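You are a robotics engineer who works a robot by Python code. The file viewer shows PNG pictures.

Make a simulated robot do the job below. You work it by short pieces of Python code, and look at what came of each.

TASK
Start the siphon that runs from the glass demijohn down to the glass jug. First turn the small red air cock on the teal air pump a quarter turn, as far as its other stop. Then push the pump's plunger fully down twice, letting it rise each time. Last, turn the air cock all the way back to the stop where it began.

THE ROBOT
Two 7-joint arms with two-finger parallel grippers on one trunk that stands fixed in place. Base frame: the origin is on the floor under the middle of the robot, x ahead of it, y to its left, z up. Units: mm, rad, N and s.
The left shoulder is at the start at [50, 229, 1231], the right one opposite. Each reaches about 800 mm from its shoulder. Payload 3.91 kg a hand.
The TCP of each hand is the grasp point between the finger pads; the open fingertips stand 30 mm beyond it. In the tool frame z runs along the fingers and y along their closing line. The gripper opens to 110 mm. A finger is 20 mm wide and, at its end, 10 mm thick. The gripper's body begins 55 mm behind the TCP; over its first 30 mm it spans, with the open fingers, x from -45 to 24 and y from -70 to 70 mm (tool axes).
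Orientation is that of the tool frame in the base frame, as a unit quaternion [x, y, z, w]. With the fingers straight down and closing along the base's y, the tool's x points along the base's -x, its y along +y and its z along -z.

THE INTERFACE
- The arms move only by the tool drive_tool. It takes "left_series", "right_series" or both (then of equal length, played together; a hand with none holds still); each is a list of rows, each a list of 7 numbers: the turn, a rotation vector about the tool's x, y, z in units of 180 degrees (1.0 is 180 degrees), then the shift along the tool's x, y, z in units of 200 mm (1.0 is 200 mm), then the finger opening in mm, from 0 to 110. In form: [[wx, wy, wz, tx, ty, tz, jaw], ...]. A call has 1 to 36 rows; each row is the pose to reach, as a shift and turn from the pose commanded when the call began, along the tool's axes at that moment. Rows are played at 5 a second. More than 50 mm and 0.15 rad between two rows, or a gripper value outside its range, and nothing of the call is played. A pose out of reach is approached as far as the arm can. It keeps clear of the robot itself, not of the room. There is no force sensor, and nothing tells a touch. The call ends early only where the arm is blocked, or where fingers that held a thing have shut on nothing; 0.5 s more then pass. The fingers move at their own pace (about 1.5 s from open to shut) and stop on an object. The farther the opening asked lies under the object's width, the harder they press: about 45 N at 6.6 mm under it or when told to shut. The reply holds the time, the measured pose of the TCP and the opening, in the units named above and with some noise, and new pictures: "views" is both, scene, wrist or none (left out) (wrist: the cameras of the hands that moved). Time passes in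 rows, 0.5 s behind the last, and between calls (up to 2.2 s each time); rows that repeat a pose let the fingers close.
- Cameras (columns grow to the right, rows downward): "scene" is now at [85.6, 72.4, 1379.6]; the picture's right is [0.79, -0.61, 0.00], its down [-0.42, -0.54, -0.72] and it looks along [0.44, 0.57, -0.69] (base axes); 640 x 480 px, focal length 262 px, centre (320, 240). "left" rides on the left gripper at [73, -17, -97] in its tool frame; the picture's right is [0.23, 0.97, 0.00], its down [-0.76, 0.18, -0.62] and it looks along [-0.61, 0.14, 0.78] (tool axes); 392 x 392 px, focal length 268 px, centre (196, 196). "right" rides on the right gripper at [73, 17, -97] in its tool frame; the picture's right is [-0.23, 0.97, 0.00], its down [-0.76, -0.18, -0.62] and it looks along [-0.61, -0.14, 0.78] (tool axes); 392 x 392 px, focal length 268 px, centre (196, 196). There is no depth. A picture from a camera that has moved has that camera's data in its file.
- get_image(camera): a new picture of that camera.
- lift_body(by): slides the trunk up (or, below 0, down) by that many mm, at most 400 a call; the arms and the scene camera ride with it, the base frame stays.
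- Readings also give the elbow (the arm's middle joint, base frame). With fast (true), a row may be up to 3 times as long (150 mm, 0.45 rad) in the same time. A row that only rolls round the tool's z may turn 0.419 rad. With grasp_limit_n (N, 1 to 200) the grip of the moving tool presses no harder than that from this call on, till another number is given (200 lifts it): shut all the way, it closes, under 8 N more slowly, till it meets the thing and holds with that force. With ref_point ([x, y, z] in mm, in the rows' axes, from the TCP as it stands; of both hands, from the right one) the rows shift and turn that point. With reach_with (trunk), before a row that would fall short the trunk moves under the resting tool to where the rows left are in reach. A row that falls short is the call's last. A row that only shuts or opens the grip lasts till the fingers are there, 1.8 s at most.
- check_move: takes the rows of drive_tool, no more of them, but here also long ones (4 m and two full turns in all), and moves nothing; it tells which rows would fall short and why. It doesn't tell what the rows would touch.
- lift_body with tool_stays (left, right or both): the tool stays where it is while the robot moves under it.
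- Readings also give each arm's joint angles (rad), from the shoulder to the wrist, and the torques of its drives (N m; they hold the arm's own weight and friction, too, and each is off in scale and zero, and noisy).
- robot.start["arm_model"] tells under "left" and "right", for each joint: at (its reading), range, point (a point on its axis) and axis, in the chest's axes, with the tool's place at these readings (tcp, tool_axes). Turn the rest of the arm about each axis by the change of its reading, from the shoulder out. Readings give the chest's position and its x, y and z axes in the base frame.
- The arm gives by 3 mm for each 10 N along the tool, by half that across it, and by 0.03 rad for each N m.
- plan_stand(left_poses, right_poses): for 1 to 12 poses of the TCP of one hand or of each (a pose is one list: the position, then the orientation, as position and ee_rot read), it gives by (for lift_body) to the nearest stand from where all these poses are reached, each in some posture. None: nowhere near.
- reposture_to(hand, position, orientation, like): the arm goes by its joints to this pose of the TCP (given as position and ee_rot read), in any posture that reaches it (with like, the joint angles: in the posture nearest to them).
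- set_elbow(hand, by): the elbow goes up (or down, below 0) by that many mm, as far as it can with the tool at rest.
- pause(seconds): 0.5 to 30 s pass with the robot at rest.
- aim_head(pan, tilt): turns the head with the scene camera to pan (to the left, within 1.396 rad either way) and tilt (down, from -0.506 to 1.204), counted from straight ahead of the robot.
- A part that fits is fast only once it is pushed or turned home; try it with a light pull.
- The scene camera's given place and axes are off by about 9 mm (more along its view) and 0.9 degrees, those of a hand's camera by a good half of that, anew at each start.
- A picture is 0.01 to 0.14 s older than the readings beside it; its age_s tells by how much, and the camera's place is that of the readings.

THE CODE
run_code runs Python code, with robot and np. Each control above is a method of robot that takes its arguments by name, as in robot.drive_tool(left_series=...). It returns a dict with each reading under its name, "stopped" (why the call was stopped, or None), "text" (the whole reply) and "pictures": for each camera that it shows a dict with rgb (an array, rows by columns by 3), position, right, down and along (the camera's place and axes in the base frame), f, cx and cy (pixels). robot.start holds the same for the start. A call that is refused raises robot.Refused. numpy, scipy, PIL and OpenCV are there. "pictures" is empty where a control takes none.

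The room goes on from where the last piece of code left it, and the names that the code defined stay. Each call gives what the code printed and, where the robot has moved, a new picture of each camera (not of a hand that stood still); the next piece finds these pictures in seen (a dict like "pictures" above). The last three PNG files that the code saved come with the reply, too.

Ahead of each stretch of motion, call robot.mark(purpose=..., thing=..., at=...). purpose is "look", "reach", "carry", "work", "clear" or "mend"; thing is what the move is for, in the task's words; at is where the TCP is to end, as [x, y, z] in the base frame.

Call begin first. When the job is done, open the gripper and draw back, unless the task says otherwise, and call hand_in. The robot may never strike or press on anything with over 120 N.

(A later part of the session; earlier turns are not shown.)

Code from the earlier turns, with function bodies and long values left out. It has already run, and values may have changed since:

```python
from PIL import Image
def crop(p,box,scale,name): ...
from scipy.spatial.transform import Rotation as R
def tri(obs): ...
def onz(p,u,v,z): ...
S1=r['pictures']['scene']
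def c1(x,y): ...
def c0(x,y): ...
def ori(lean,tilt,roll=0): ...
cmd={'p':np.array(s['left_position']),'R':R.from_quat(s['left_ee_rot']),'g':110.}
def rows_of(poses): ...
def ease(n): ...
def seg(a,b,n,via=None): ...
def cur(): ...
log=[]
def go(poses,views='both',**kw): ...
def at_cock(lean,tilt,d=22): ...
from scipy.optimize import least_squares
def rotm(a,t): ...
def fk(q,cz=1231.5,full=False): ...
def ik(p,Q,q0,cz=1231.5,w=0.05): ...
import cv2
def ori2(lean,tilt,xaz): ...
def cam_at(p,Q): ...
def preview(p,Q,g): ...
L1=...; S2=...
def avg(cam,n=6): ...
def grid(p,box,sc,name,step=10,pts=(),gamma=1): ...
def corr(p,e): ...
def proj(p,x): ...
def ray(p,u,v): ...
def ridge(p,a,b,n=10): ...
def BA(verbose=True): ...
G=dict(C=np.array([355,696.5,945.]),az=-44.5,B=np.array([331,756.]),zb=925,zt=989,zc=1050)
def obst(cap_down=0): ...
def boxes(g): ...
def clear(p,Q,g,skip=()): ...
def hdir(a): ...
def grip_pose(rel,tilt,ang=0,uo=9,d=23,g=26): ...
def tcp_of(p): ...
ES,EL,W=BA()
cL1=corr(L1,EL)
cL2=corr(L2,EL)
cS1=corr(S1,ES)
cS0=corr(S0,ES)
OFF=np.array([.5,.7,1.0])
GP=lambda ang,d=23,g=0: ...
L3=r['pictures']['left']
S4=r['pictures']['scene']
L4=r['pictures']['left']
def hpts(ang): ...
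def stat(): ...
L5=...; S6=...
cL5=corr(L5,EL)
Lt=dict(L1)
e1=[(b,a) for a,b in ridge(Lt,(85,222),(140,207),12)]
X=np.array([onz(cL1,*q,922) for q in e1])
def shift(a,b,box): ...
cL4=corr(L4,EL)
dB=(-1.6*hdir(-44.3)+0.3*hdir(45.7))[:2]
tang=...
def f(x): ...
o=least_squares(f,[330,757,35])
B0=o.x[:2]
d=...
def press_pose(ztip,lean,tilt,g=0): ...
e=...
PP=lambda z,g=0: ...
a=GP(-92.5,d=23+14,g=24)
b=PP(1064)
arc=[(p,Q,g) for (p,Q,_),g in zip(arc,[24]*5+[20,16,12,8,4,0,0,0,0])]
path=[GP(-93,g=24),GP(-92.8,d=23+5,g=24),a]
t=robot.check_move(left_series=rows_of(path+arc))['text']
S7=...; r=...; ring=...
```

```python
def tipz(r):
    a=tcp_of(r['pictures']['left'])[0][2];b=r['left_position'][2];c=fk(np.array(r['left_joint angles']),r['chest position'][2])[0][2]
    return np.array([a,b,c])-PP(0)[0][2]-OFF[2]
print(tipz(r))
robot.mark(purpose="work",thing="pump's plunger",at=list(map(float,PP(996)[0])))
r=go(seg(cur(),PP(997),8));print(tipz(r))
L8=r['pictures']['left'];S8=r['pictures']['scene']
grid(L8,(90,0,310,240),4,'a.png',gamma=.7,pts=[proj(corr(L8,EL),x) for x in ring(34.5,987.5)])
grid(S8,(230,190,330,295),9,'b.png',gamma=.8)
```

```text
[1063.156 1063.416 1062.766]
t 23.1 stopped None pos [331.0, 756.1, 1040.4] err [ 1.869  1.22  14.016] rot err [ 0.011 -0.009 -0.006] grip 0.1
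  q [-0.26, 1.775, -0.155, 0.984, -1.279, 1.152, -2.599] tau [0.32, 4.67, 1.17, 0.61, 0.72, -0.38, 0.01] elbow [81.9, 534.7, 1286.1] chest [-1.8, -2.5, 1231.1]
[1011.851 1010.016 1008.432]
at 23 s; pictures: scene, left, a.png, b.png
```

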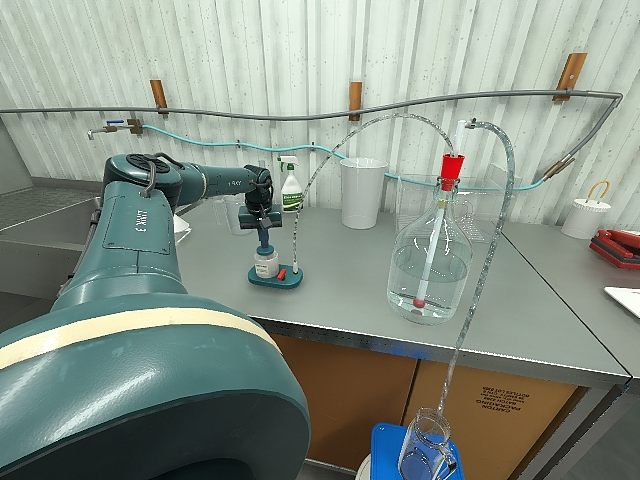

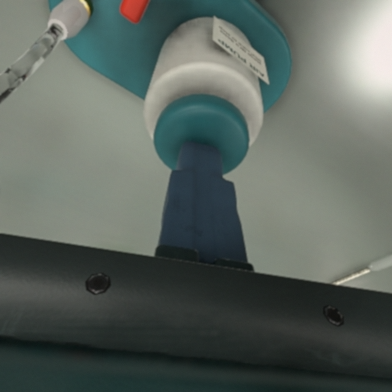

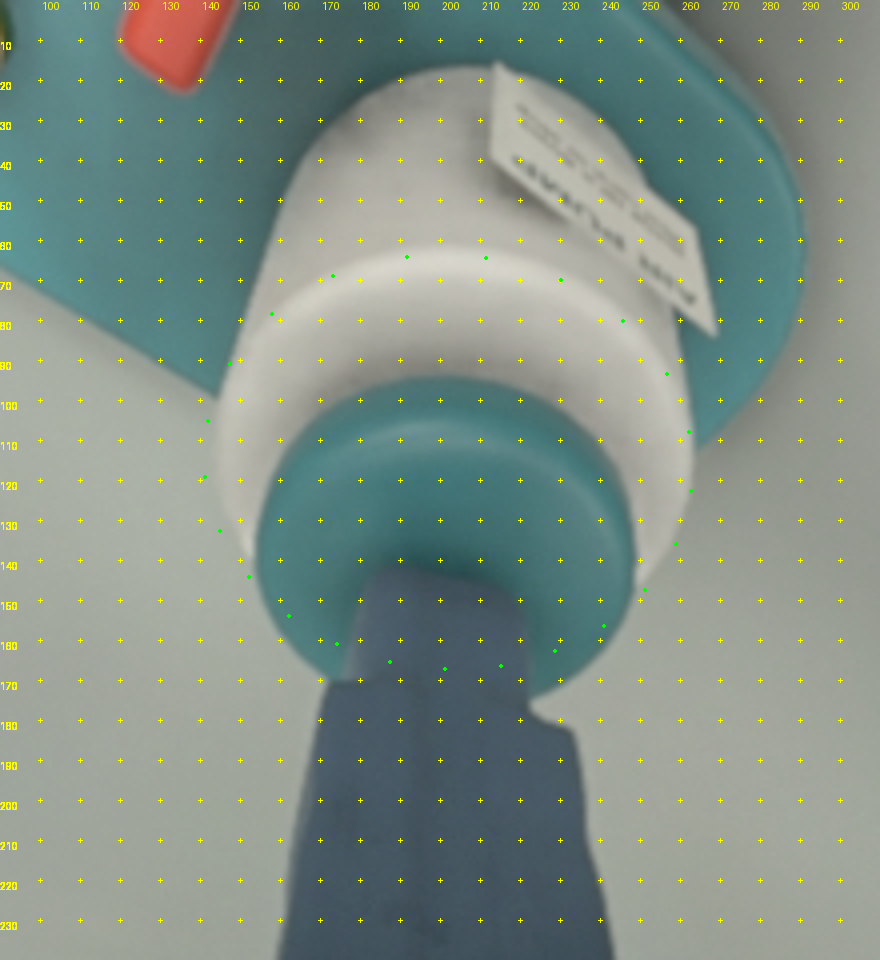

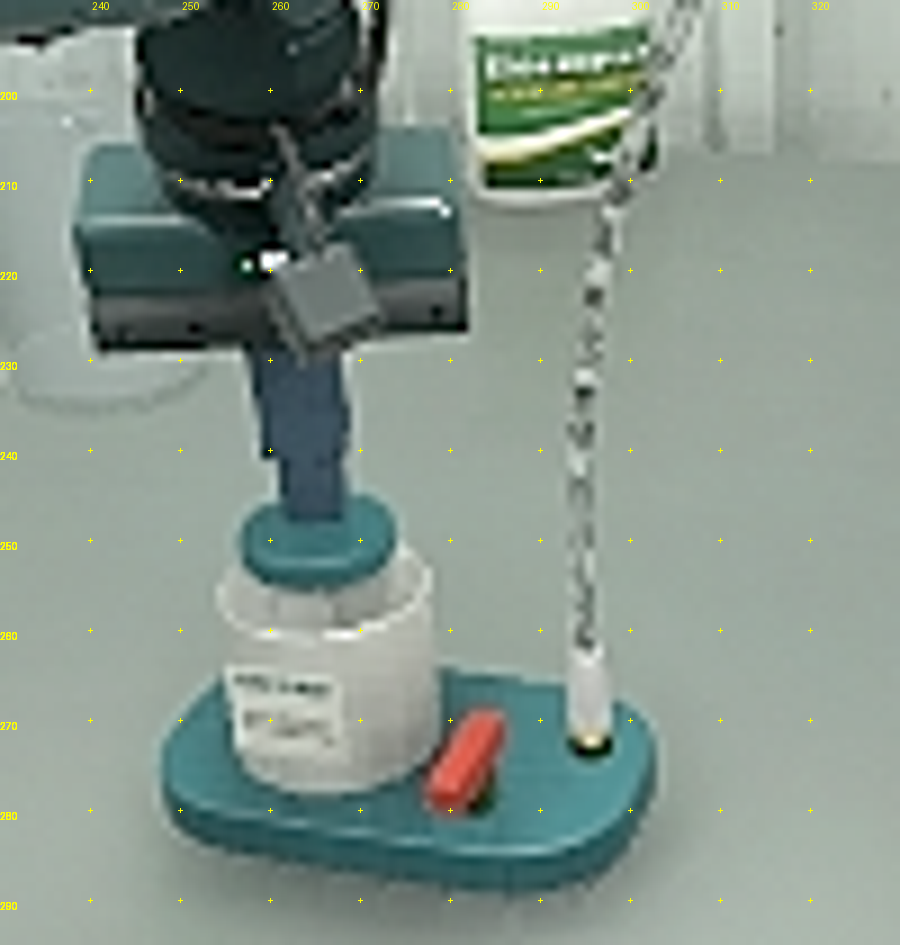

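```python
def force(r,r0):
    p,O,pts,ax=fk(np.array(r['left_joint angles']),full=True);J=np.cross(ax,p+O[:,2]*30-pts)/1000
    dt=np.array(r['left_joint torques'])-r0['left_joint torques'];return -(J[:,2]@dt)/(J[:,2]@J[:,2])
r_free=log[-2];print('F',force(r,r_free),r['chest axes'])
r=go([PP(993),PP(989)]);print(tipz(r),'F',force(r,r_free),r['chest axes'])
L9=r['pictures']['left'];S9=r['pictures']['scene']
print('label shift',shift(L8,L9,(205,10,275,90)))
Image.fromarray(np.hstack([np.asarray(p['rgb'])[0:190,110:300] for p in(L8,L9)]).astype(np.uint8)).resize((1520,760),Image.BICUBIC).save('a.png')
grid(S9,(230,190,330,295),9,'b.png',gamma=.8)
```

```text
F 16.844401402471078 [[1.0, 0.0, 0.0014], [0.0, 1.0, 0.0027], [-0.0014, -0.0027, 1.0]]
t 23.9 stopped None pos [330.9, 755.3, 1038.2] err [ 1.769  0.42  19.816] rot err [ 0.014 -0.007 -0.003] grip 0.1
  q [-0.309, 1.77, -0.113, 0.97, -1.278, 1.147, -2.604] tau [-1.16, 0.86, -0.55, 2.12, 1.32, -1.11, 0.01] elbow [88.4, 533.8, 1281.7] chest [-2.0, -3.5, 1229.6]
[1008.84  1007.816 1003.04 ] F 24.020977149944507 [[1.0, 0.0, 0.0026], [0.0, 1.0, 0.0043], [-0.0026, -0.0043, 1.0]]
label shift (array([0.1, 1.4]), np.float32(0.9963585))
at 24 s; pictures: scene, a.png, b.png
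```

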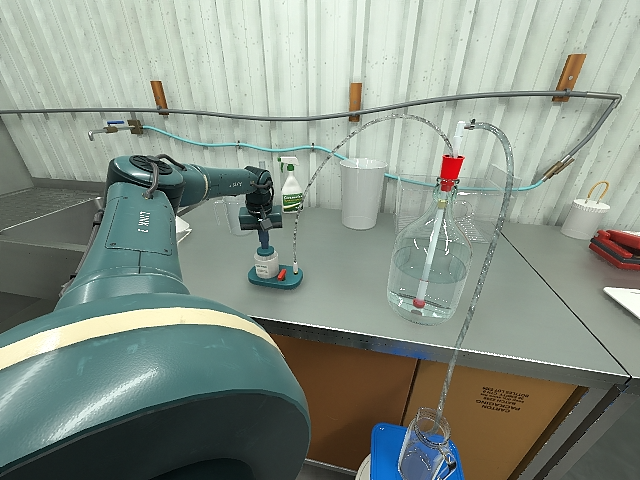

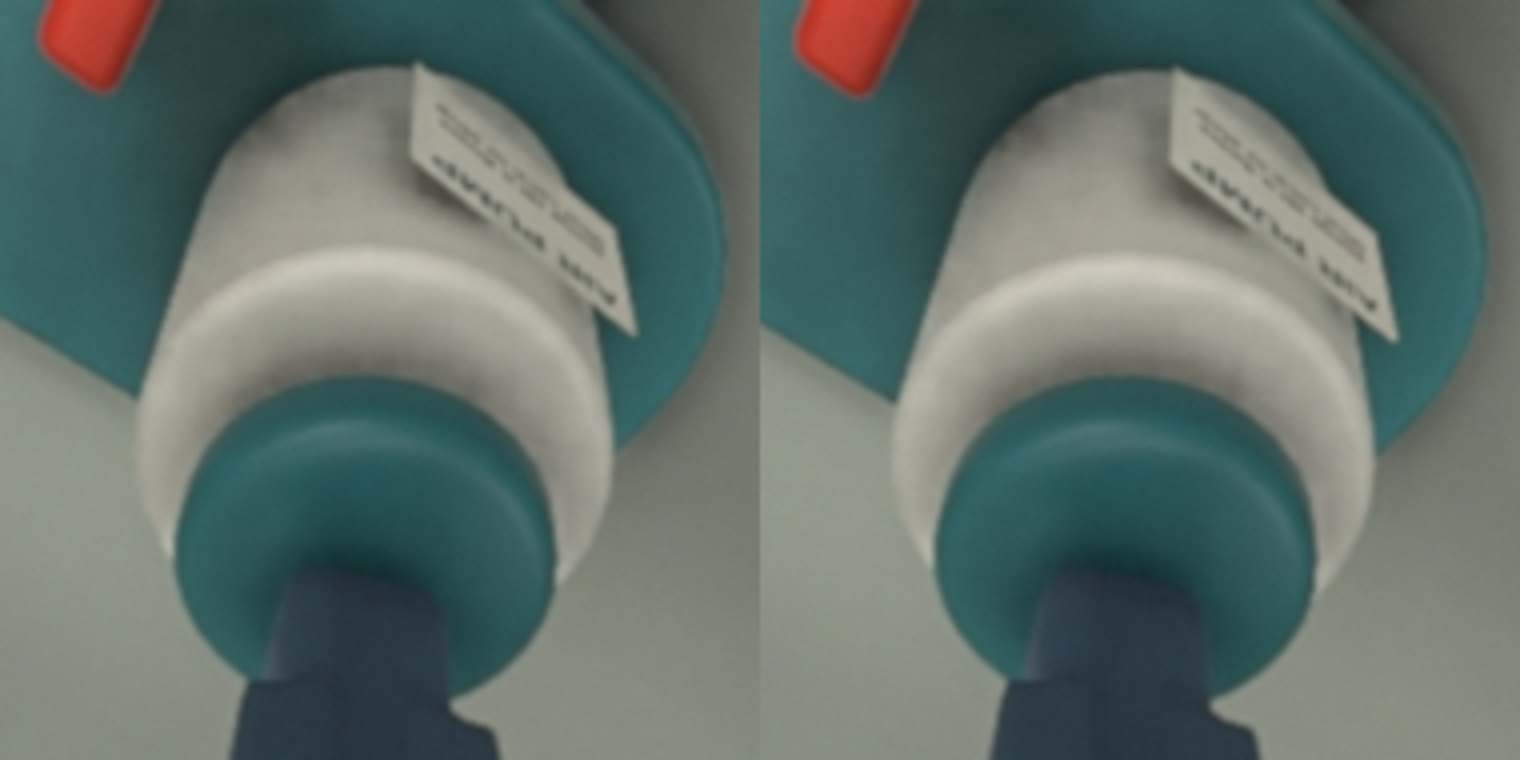

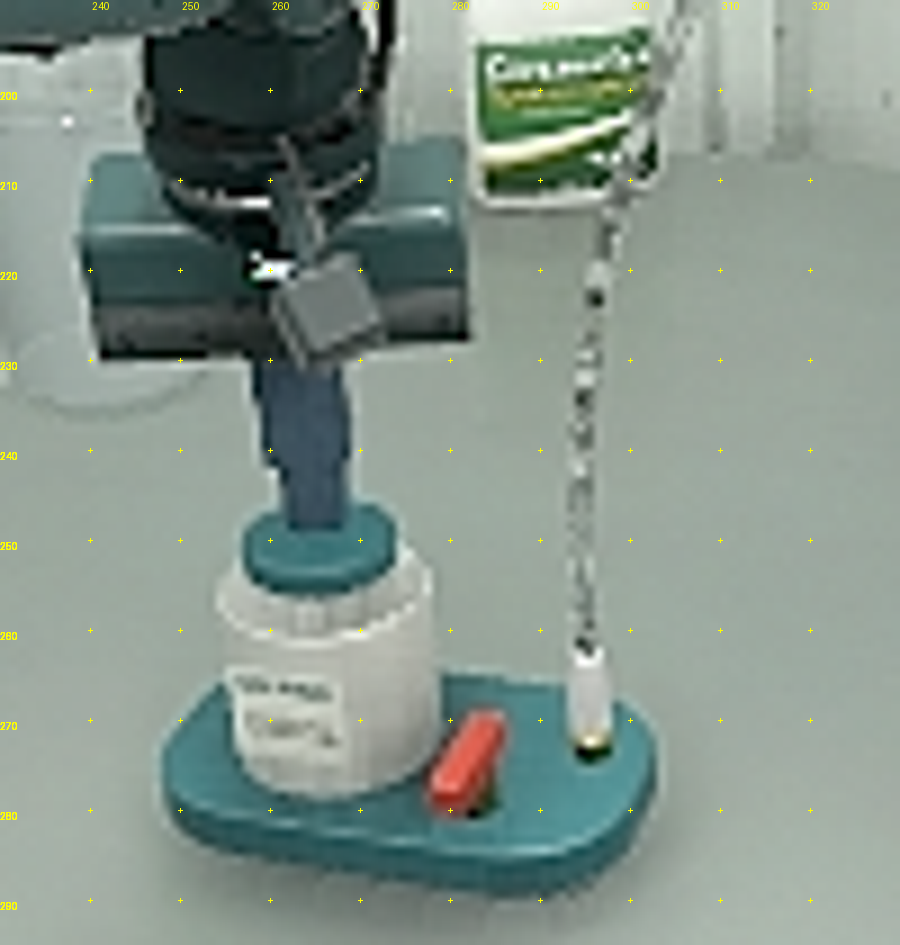

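```python
r=go([PP(984)]);print(tipz(r),'F',force(r,r_free))
L10=r['pictures']['left']
sh=shift(L9,L10,(205,10,275,90));print('label shift',sh,'rim',shift(L9,L10,(160,55,245,88)),shift(L8,L9,(160,55,245,88)))
if abs(sh[0][1])<0.75 and r['stopped'] is None:
    r=go(seg(cur(),PP(1057),7));print(tipz(r),'F',force(r,r_free))
    L11=r['pictures']['left'];S11=r['pictures']['scene']
    Image.fromarray(np.hstack([np.asarray(p['rgb'])[215:295,235:315] for p in(S7,S11)]).astype(np.uint8)).resize((1440,720),Image.BICUBIC).save('b.png')
    grid(L11,(90,0,310,240),4,'c.png',gamma=.7,pts=[proj(corr(L11,EL),x) for x in ring(26,1048)+ring(34.5,987.5)])
Image.fromarray(np.hstack([np.asarray(p['rgb'])[0:190,110:300] for p in(L9,L10)]).astype(np.uint8)).resize((1520,760),Image.BICUBIC).save('a.png')
```

```text
t 24.5 stopped None pos [331.0, 755.1, 1038.1] err [ 1.869  0.22  24.716] rot err [ 0.016 -0.003 -0.007] grip 0.1
  q [-0.337, 1.772, -0.091, 0.965, -1.278, 1.145, -2.604] tau [-2.25, -1.43, -1.25, 4.47, 2.53, -1.68, 0.11] elbow [90.5, 532.8, 1281.0] chest [-3.6, -4.7, 1229.6]
[1009.433 1007.716 1002.264] F 28.876743434855175
label shift (array([-0.2, -0.2]), np.float32(0.9991147)) rim (array([-0.2, -0.1]), np.float32(0.997108)) (array([-0.1,  1.7]), np.float32(0.9911751))
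t 26.3 stopped None pos [330.3, 755.0, 1086.5] err [1.169 0.12  0.116] rot err [ 0.002 -0.003 -0.006] grip 0.1
  q [-0.157, 1.838, -0.197, 0.979, -1.253, 1.246, -2.615] tau [4.79, 13.2, 5.89, -2.19, -0.19, -0.22, -0.04] elbow [81.6, 530.3, 1305.1] chest [0.5, -1.1, 1231.0]
[1056.934 1056.116 1056.208] F 0.016284113575747425
at 26 s; pictures: scene, right, left, b.png, c.png, a.png
```

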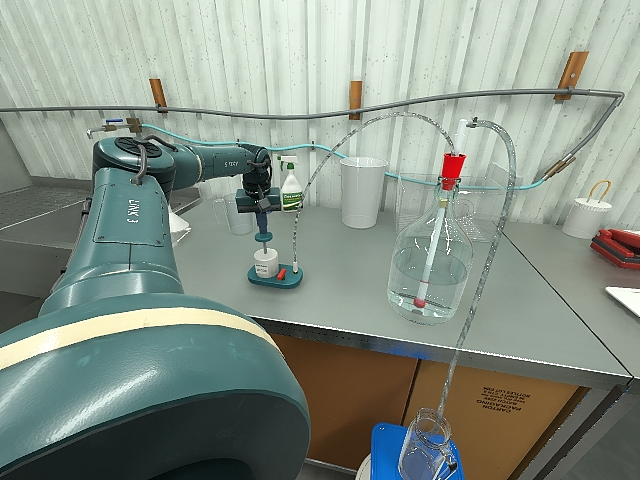

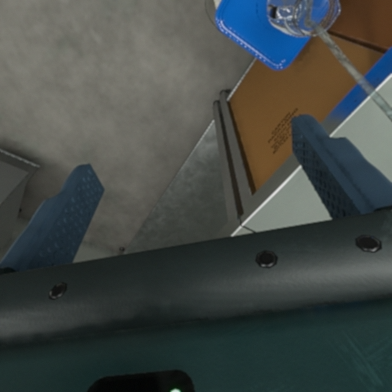

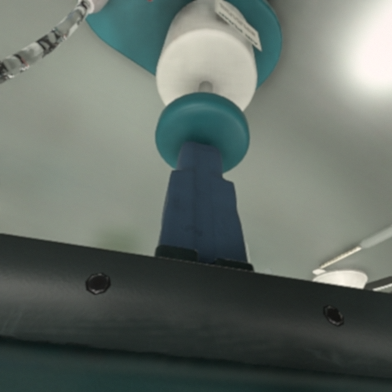

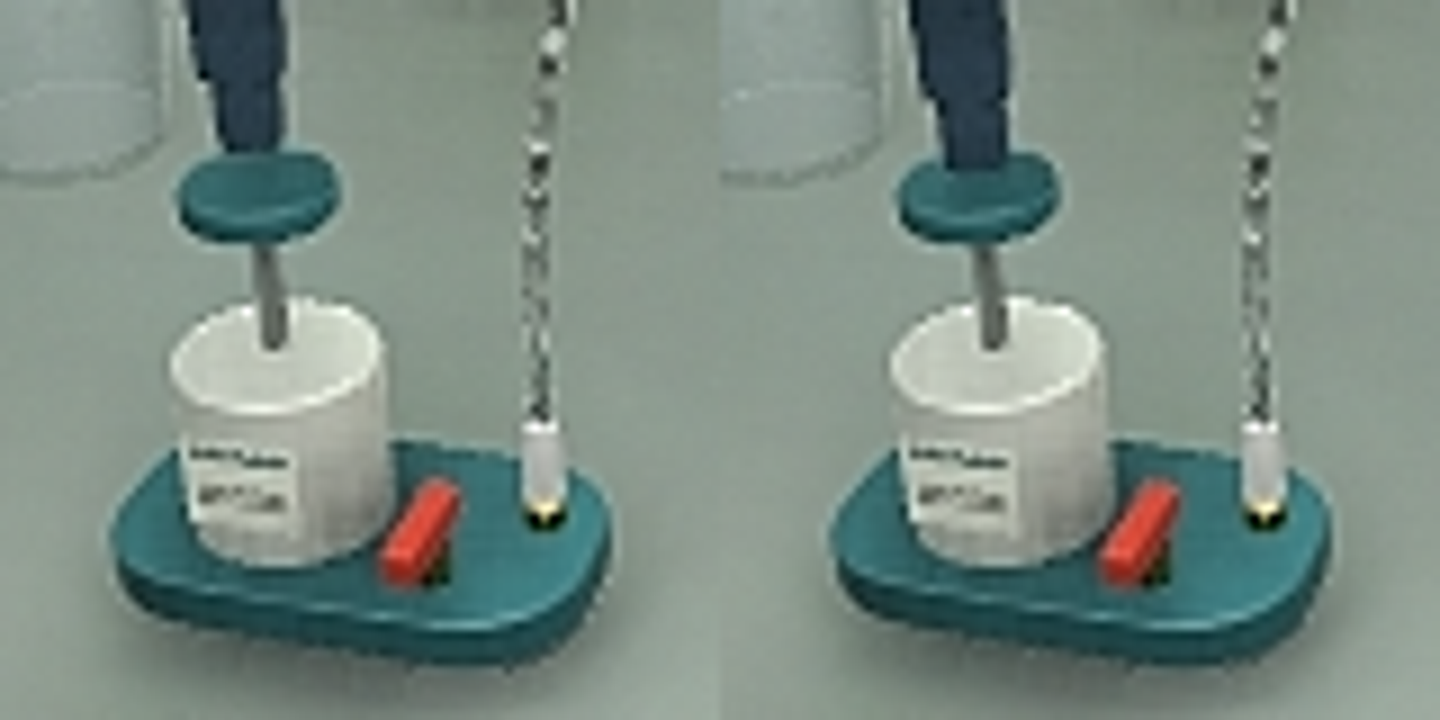

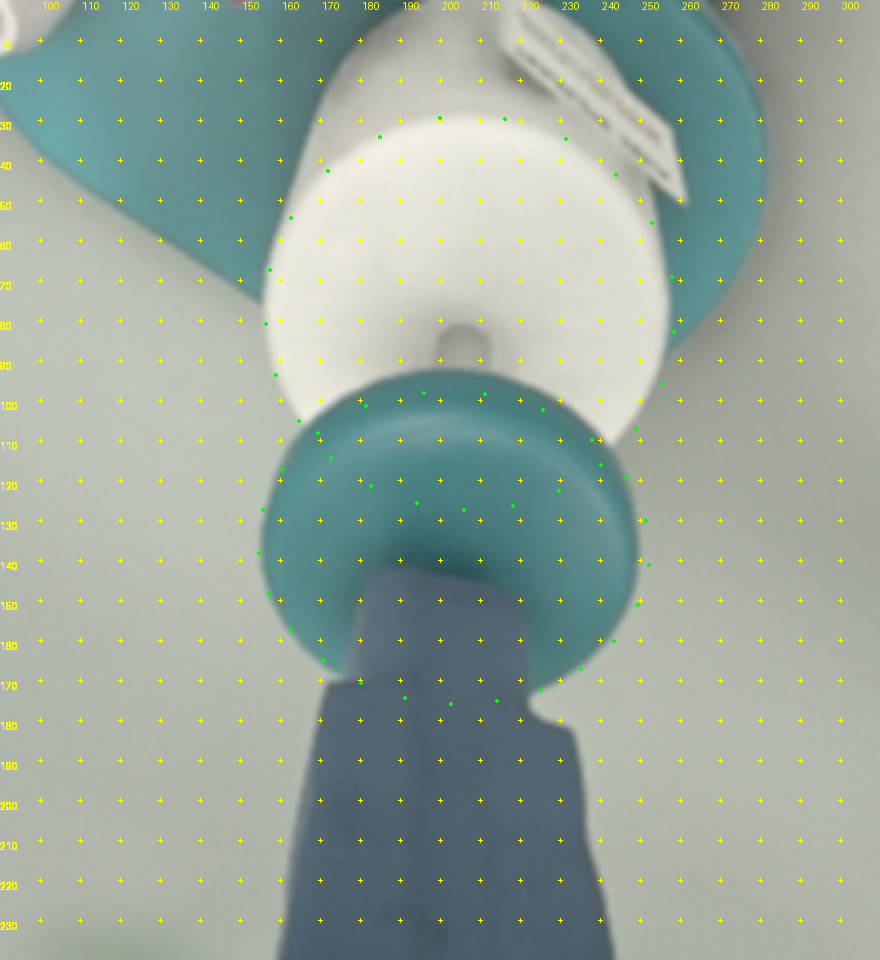

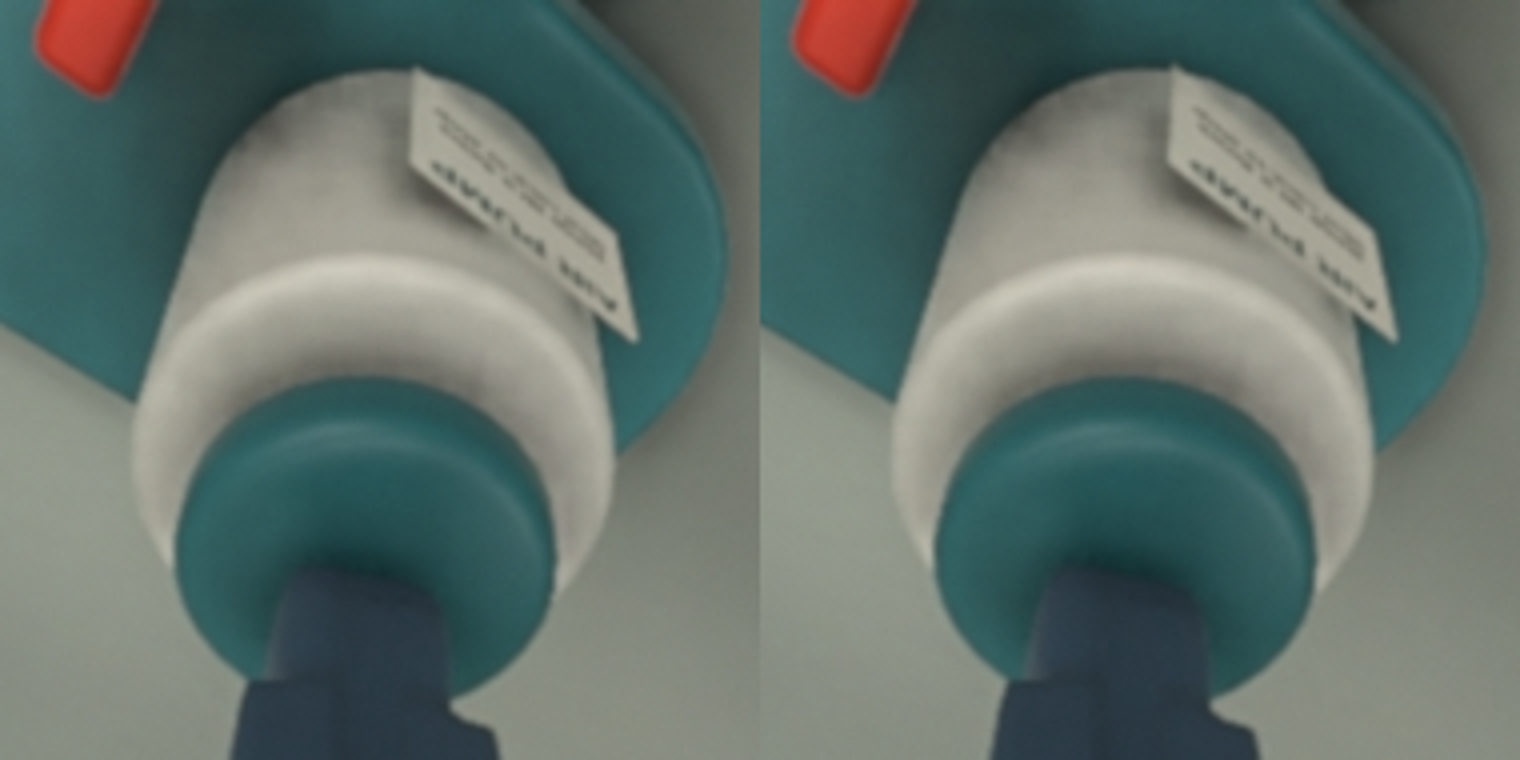

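```python
G['C']=G['C']-0.6*hdir(-44.3)-2.2*hdir(45.7)
GP=lambda ang,d=23,g=0: grip_pose(0,48,ang,uo=10,d=d,g=g)
down=seg(cur(),PP(985),9)
up=seg(PP(985),PP(1062),7)
a=GP(-92.3,d=23+22,g=24)
arc=seg(PP(1062),a,14,via=[306,662,1125])
arc=[(p,Q,g) for (p,Q,_),g in zip(arc,[0,0,0,6,12,18]+[24]*8)]
print([clear(*p)[0] for p in arc])
t=robot.check_move(left_series=rows_of(down[-1:]+up[-1:]+arc+[GP(x) for x in np.linspace(-92,2,14)]))['text'];print(t)
robot.mark(purpose="work",thing="pump's plunger",at=list(map(float,PP(1008)[0])))
r=go(down);print(tipz(r),'F',force(r,r_free))
L12=r['pictures']['left'];sh=shift(L10,L12,(160,55,245,88));print('rim shift',sh)
Image.fromarray(np.hstack([np.asarray(p['rgb'])[0:190,110:300] for p in(L10,L12)]).astype(np.uint8)).resize((1520,760),Image.BICUBIC).save('a.png')
if abs(sh[0][1])<1.2 and r['stopped'] is None and 'every row' in t:
    r=go(up);S13=r['pictures']['scene']
    robot.mark(purpose="reach",thing="red air cock",at=list(map(float,GP(-92.3)[0])))
    r=go(arc)
    L14=r['pictures']['left'];S14=r['pictures']['scene']
    Image.fromarray(np.hstack([np.asarray(p['rgb'])[215:295,235:315] for p in(S13,S14)]).astype(np.uint8)).resize((1440,720),Image.BICUBIC).save('b.png')
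    c0_=np.array([353.9,697.4,943.])+2.2*hdir(-44.3)-0.6*hdir(45.7)
    def hpts(ang): return [G['C']+OFF+R.from_euler('z',ang,degrees=True).apply(W[k]-c0_) for k in W if k[:2]=='h_']
    grid(L14,(90,40,310,240),5,'c.png',gamma=.7,pts=[proj(corr(L14,EL),x) for x in hpts(-92)])
```

```text
[16.3, 15.6, 16.9, 19.4, 20.3, 19.3, 18.8, 22.8, 27.1, 34.5, 24.2, 21.3, 20.8, 20.4]
every row is in reach
t 28.5 stopped None pos [330.0, 754.9, 1039.9] err [ 0.869  0.02  25.516] rot err [ 0.022 -0.012 -0.004] grip 0.1
  q [-0.3, 1.768, -0.119, 0.977, -1.29, 1.14, -2.595] tau [-2.9, -1.94, -2.86, 4.58, 2.26, -0.16, 0.06] elbow [83.7, 532.1, 1280.9] chest [-2.3, -4.6, 1230.1]
[1009.418 1009.516 1003.118] F 30.735414191393772
rim shift (array([ 2. , -0.9]), np.float32(0.99444795))
t 30.5 stopped None pos [329.6, 755.5, 1092.1] err [0.469 0.62  0.716] rot err [ 0.005 -0.003 -0.005] grip 0.1
  q [-0.148, 1.845, -0.194, 0.974, -1.255, 1.26, -2.618] tau [4.74, 13.38, 5.83, -2.08, -0.21, -0.28, 0.05] elbow [77.6, 527.0, 1306.8] chest [0.6, 0.4, 1230.8]
t 33.7 stopped None pos [322.0, 666.8, 973.1] err [2.129 1.104 0.989] rot err [-0.003 -0.003 -0.004] grip 24.0
  q [0.7, 1.916, -1.431, 1.834, -2.806, 0.476, -1.342] tau [2.44, 9.24, 6.99, -1.05, -0.49, 0.11, 0.03] elbow [-2.5, 526.5, 1301.7] chest [0.6, 0.4, 1231.0]
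at 34 s; pictures: scene, left, a.png, b.png, c.png
```

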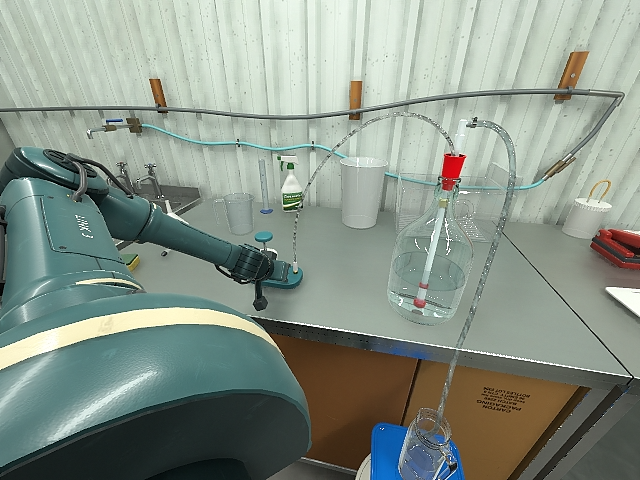

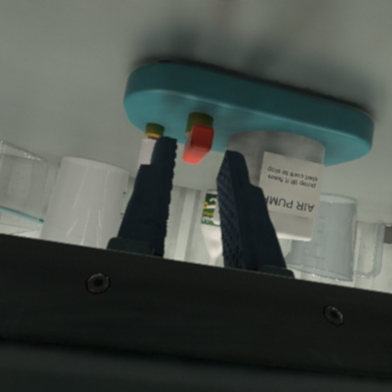

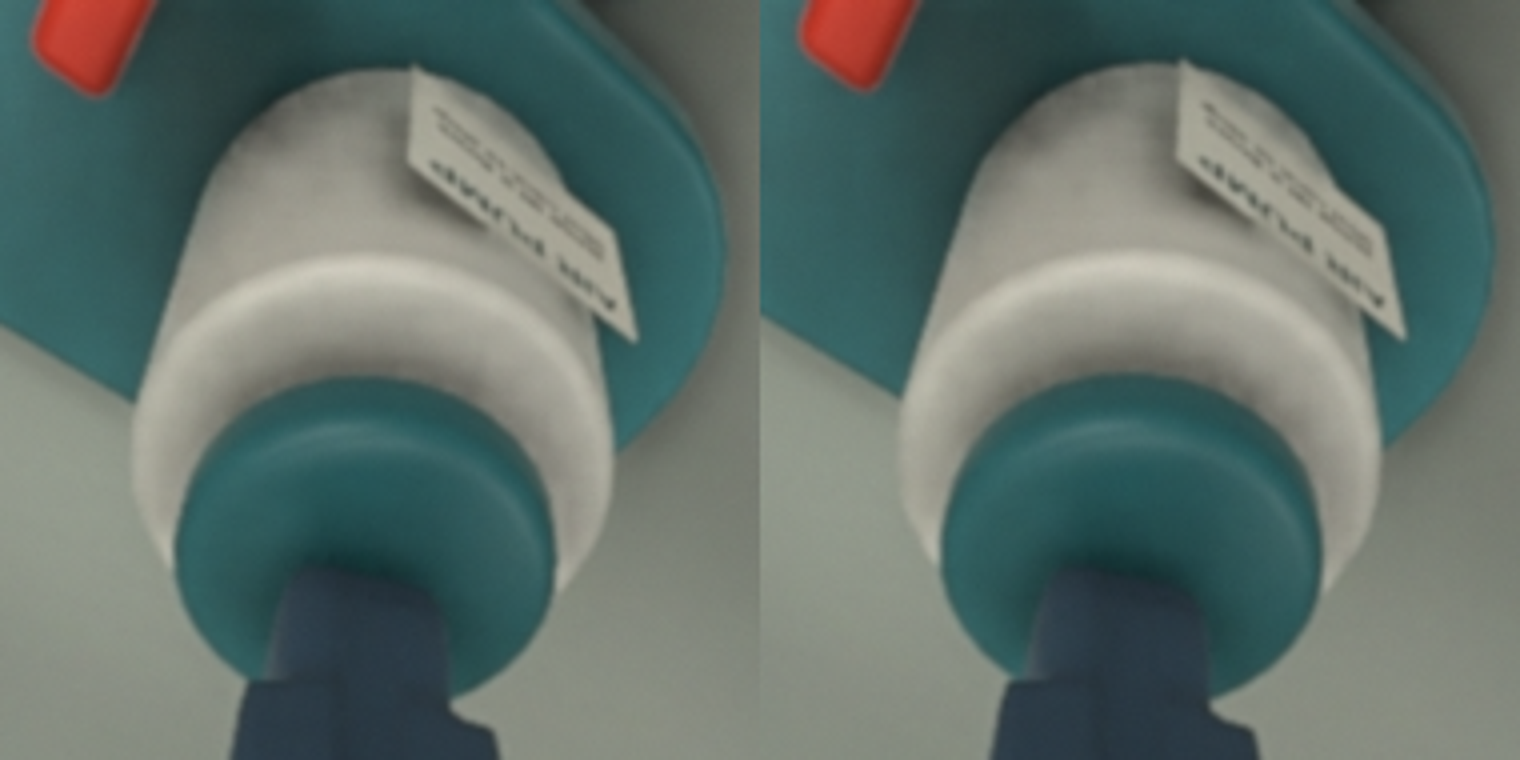

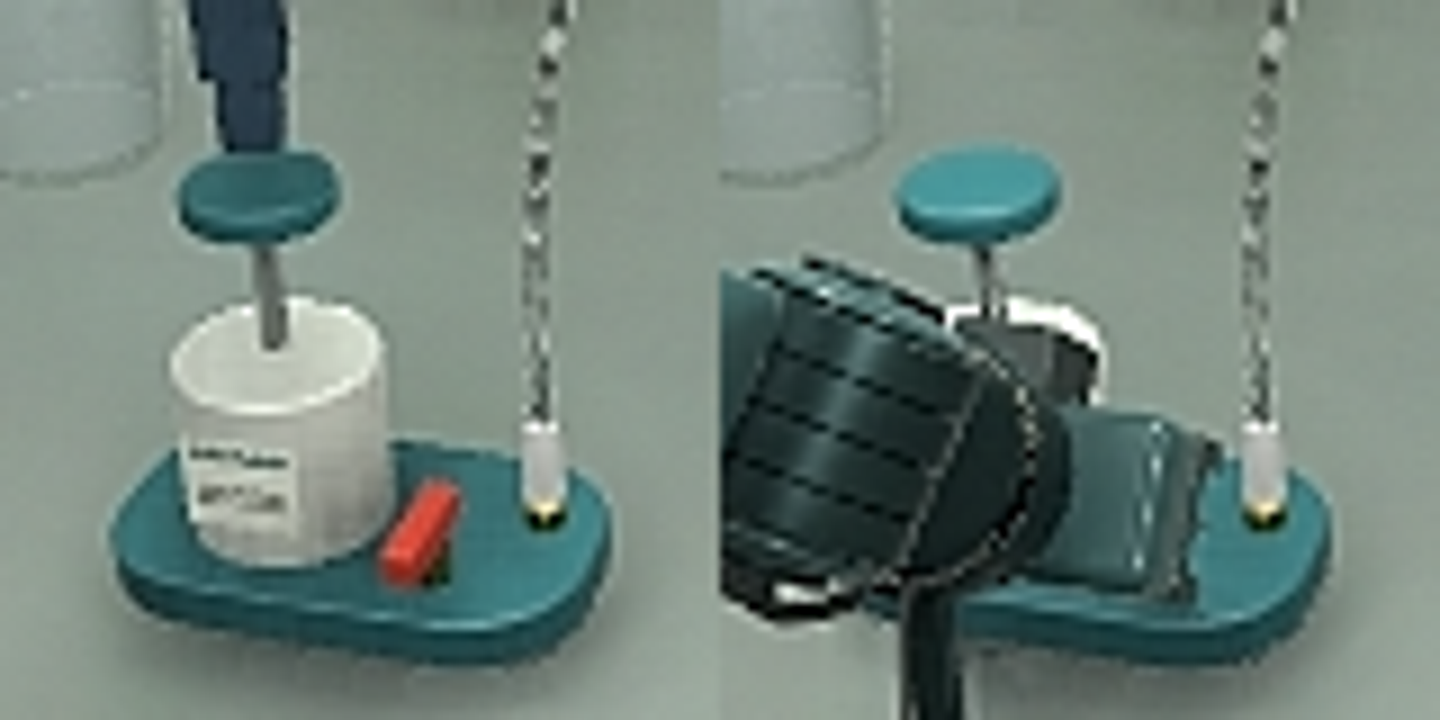

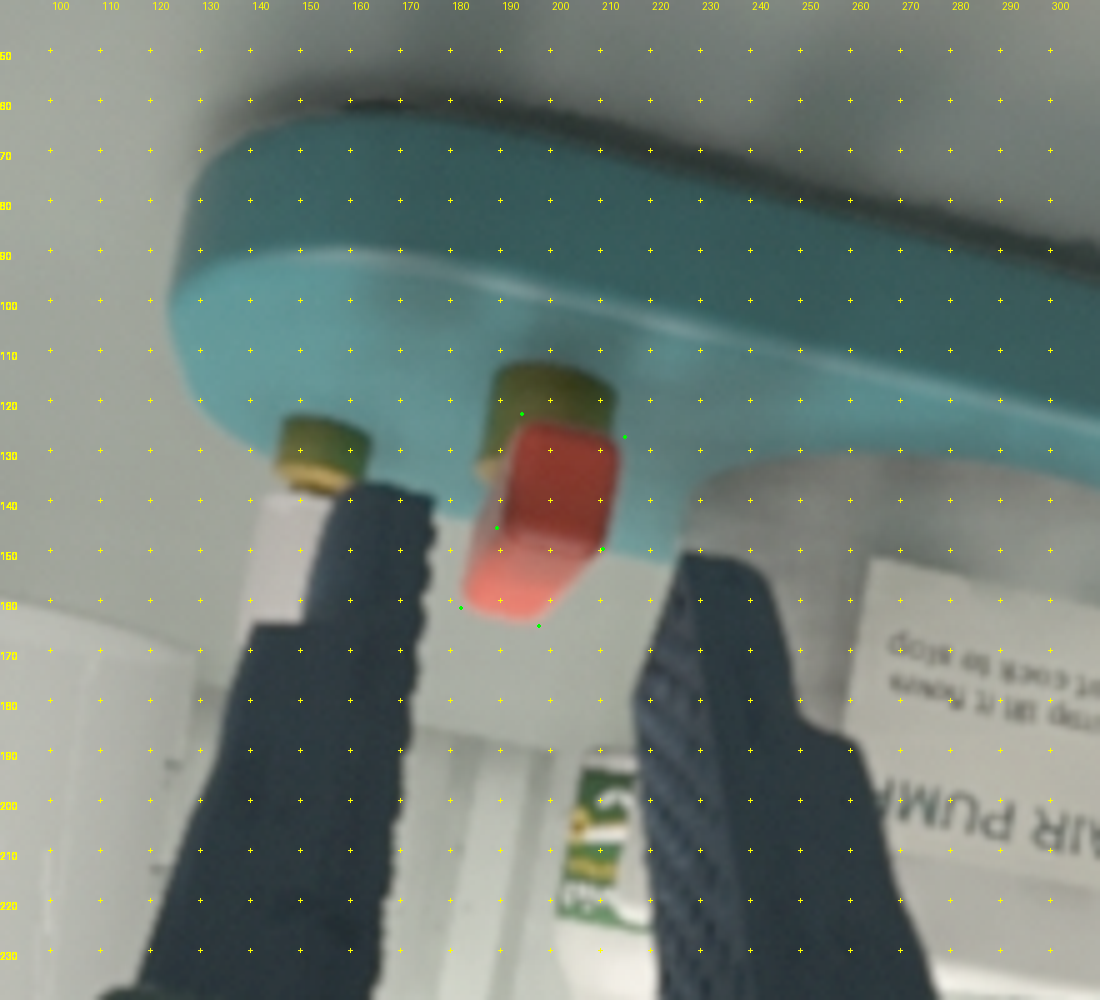

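```python
path=[(p,Q,22) for p,Q,g in seg(cur(),GP(-92.3,g=22),4)]
r=go(path+[GP(-92.3),GP(-92.3)],grasp_limit_n=15)
L15=r['pictures']['left'];S15=r['pictures']['scene']
if 10<r['left_grip_width']<13 and r['stopped'] is None:
    robot.mark(purpose="work",thing="red air cock",at=list(map(float,GP(1.5)[0])))
    r=go([GP(x) for x in -92.3+93.8*ease(19)])
    L16=r['pictures']['left'];S16=r['pictures']['scene']
    t=tcp_of(L16);print(t[0]-cmd['p'],(t[1]*cmd['R'].inv()).as_rotvec())
    Image.fromarray(np.hstack([np.asarray(p['rgb'])[0:260,30:280] for p in(L3,L16)]).astype(np.uint8)).resize((1500,780),Image.BICUBIC).save('a.png')
    Image.fromarray(np.hstack([np.asarray(p['rgb'])[110:480,370:530] for p in(S2,S13,S16)]).astype(np.uint8)).resize((1440,1110),Image.BICUBIC).save('b.png')
```

```text
t 36.0 stopped None pos [333.1, 676.9, 957.6] err [ 1.351 -0.03   0.21 ] rot err [-0.001 -0.003  0.002] grip 11.7
  q [0.691, 1.852, -1.428, 1.754, -2.806, 0.463, -1.347] tau [2.31, 9.09, 6.71, -1.5, -0.39, 0.43, 0.06] elbow [8.7, 534.6, 1286.0] chest [0.5, 0.3, 1231.0]
t 40.5 stopped None pos [373.3, 679.0, 959.2] err [1.987 1.863 1.81 ] rot err [-0.001 -0.    -0.006] grip 11.7
  q [1.007, 1.058, -1.103, 0.852, -2.456, 1.833, -1.028] tau [8.91, 6.11, 5.0, 0.83, -1.05, 1.37, 0.15] elbow [195.0, 489.9, 1148.2] chest [0.8, 0.8, 1230.9]
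[0.952 2.066 3.177] [ 0.001 -0.002 -0.006]
at 41 s; pictures: scene, left, a.png, b.png
```

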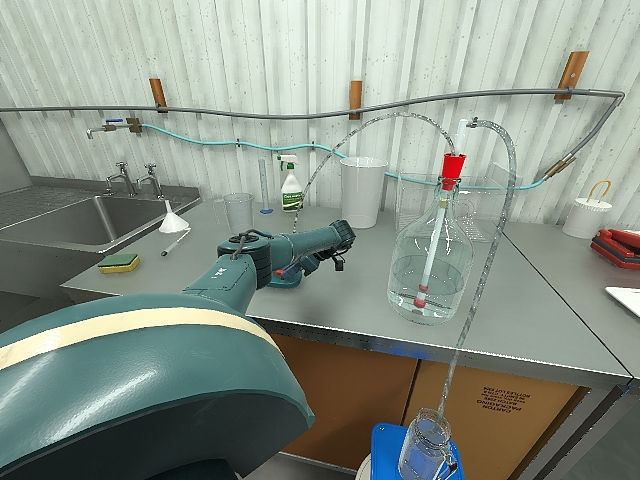

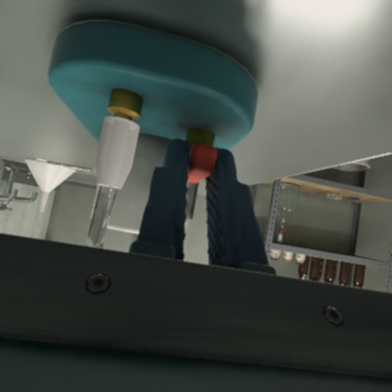

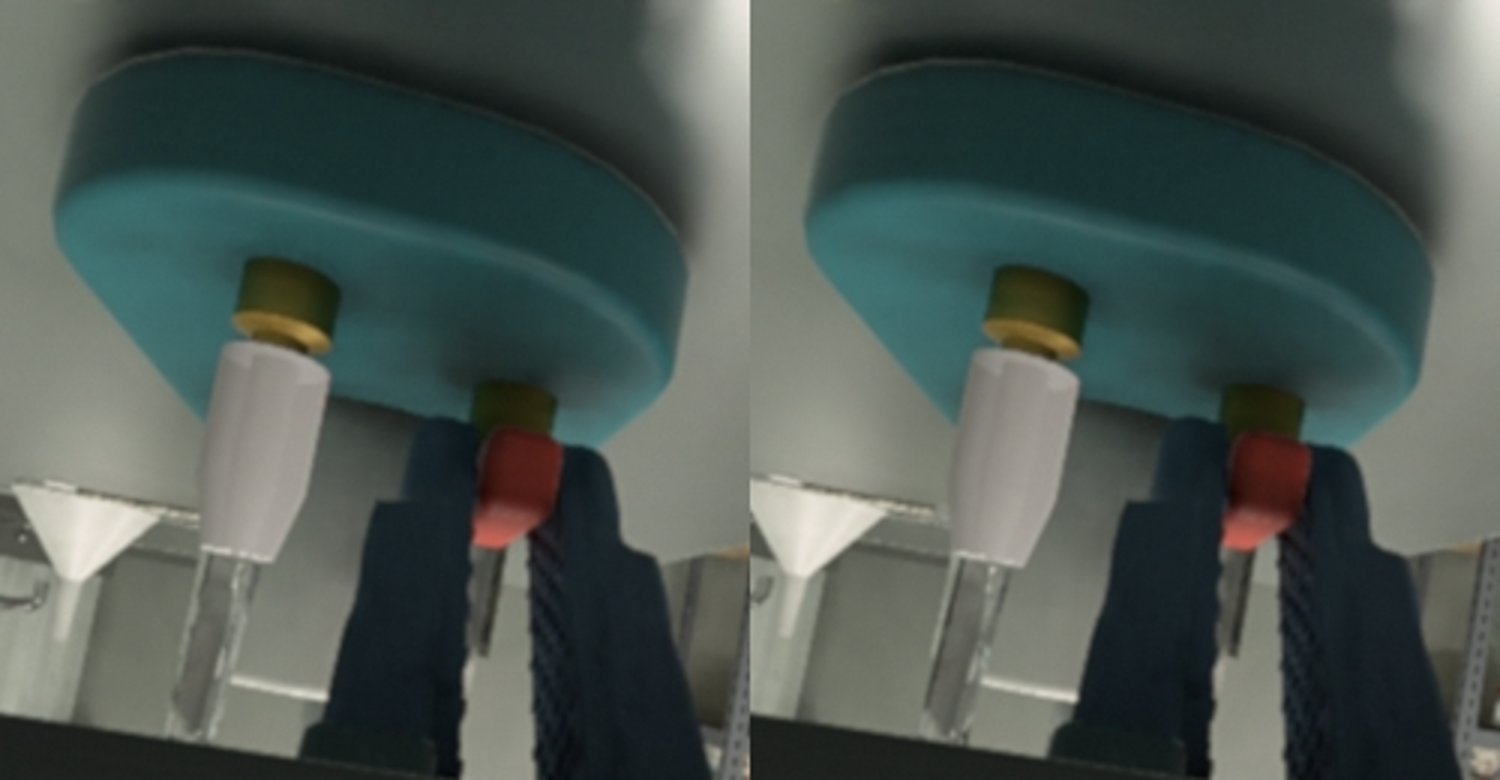

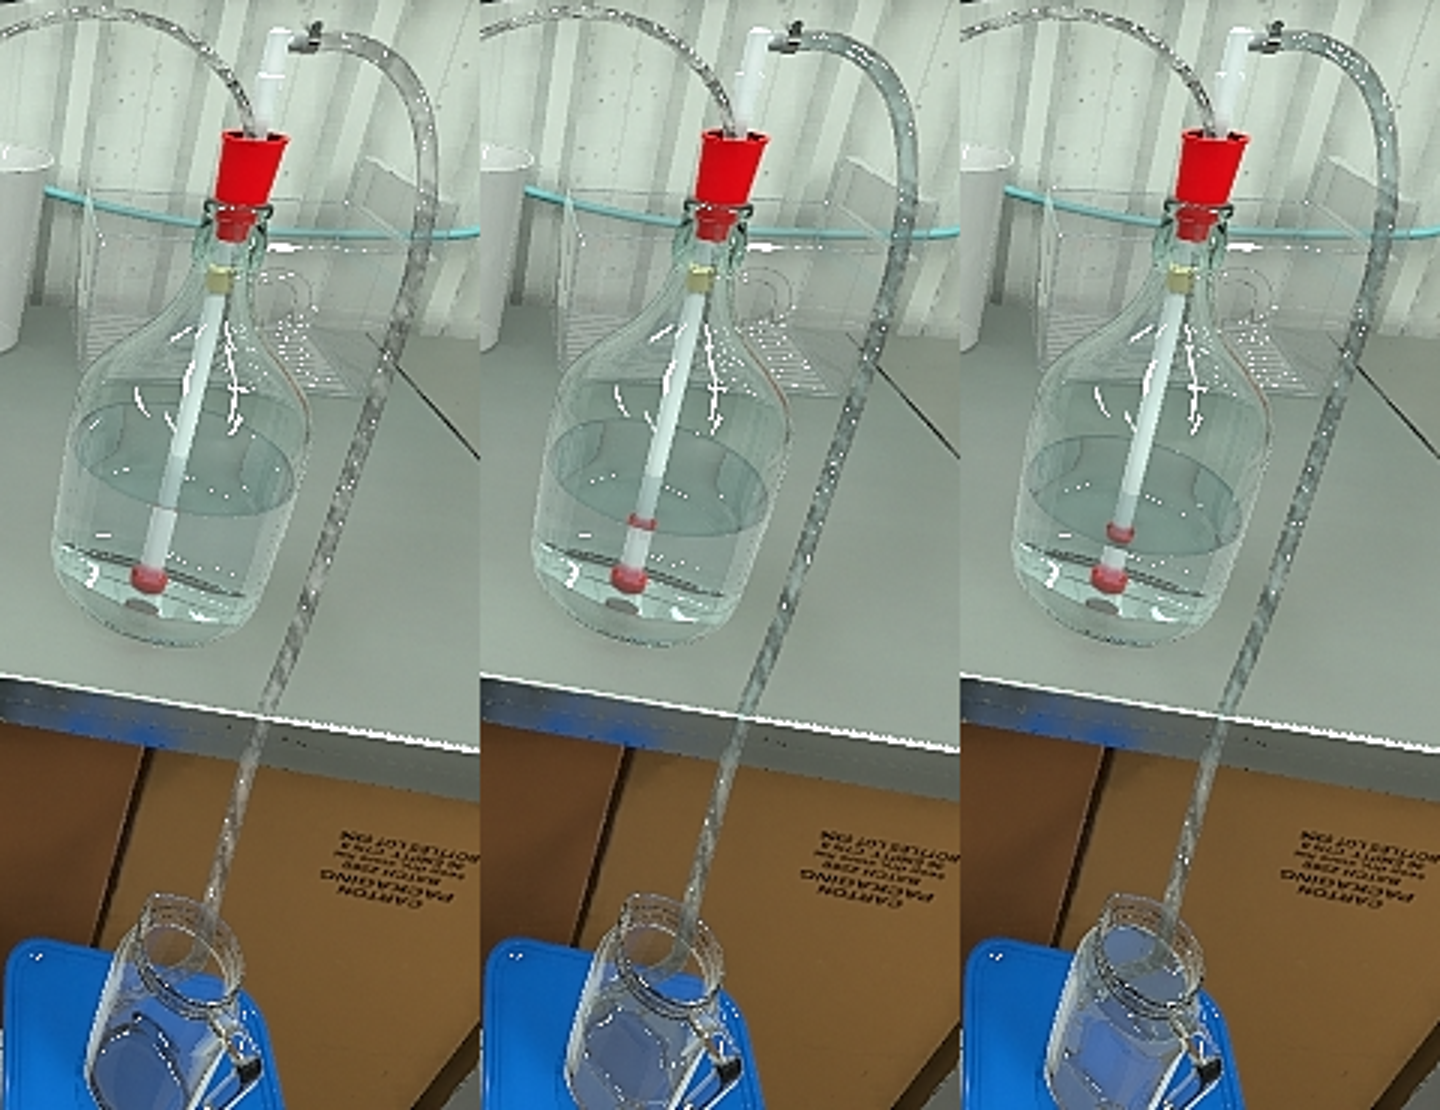

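```python
a=GP(1.2,d=23+20,g=23)
end=([360,595,1065],ori2(-72,38,-50),60)
arc=seg(a,end,10,via=a[0]-a[1].apply([0,0,45])-8*hdir(45.7))
arc=[(p,Q,g) for (p,Q,_),g in zip(arc,[23,23,23,28,35,42,50,56,60,60])]
path=[GP(1.5,g=23),GP(1.3,d=23+5,g=23),GP(1.2,d=23+12,g=23),a]+arc
print([clear(*p)[0] for p in path])
t=robot.check_move(left_series=rows_of(path))['text'];print(t)
if 'every row' in t:
    robot.mark(purpose="clear",thing="red air cock",at=end[0])
    r=go(path)
    L17=r['pictures']['left'];S17=r['pictures']['scene']
    r2=robot.pause(seconds=1.5);S18=robot.get_image(camera='scene')['pictures']['scene']
    Image.fromarray(np.hstack([np.asarray(p['rgb'])[110:480,370:530] for p in(S16,S17,S18)]).astype(np.uint8)).resize((1440,1110),Image.BICUBIC).save('b.png')
    grid(L17,(40,0,300,240),4,'a.png',gamma=.8)
    Image.fromarray(np.hstack([np.asarray(p['rgb'])[215:295,235:315] for p in(S1,S18)]).astype(np.uint8)).resize((1440,720),Image.BICUBIC).save('c.png')
```

```text
[6.0, 6.2, 6.2, 6.2, 8.3, 12.3, 16.2, 22.4, 27.3, 34.0, 40.7, 47.6, 54.2, 60.0]
every row is in reach
t 44.1 stopped None pos [361.3, 595.4, 1067.0] err [1.3 0.4 2. ] rot err [ 0.002 -0.004 -0.005] grip 60.0
  q [0.958, 1.454, -0.949, 1.716, -2.229, 1.915, -0.656] tau [5.92, 5.55, 7.78, 0.45, -0.71, 0.44, -0.04] elbow [100.3, 534.1, 1210.4] chest [0.6, 0.5, 1231.0]
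at 46 s; pictures: scene, left, b.png, a.png, c.png
```

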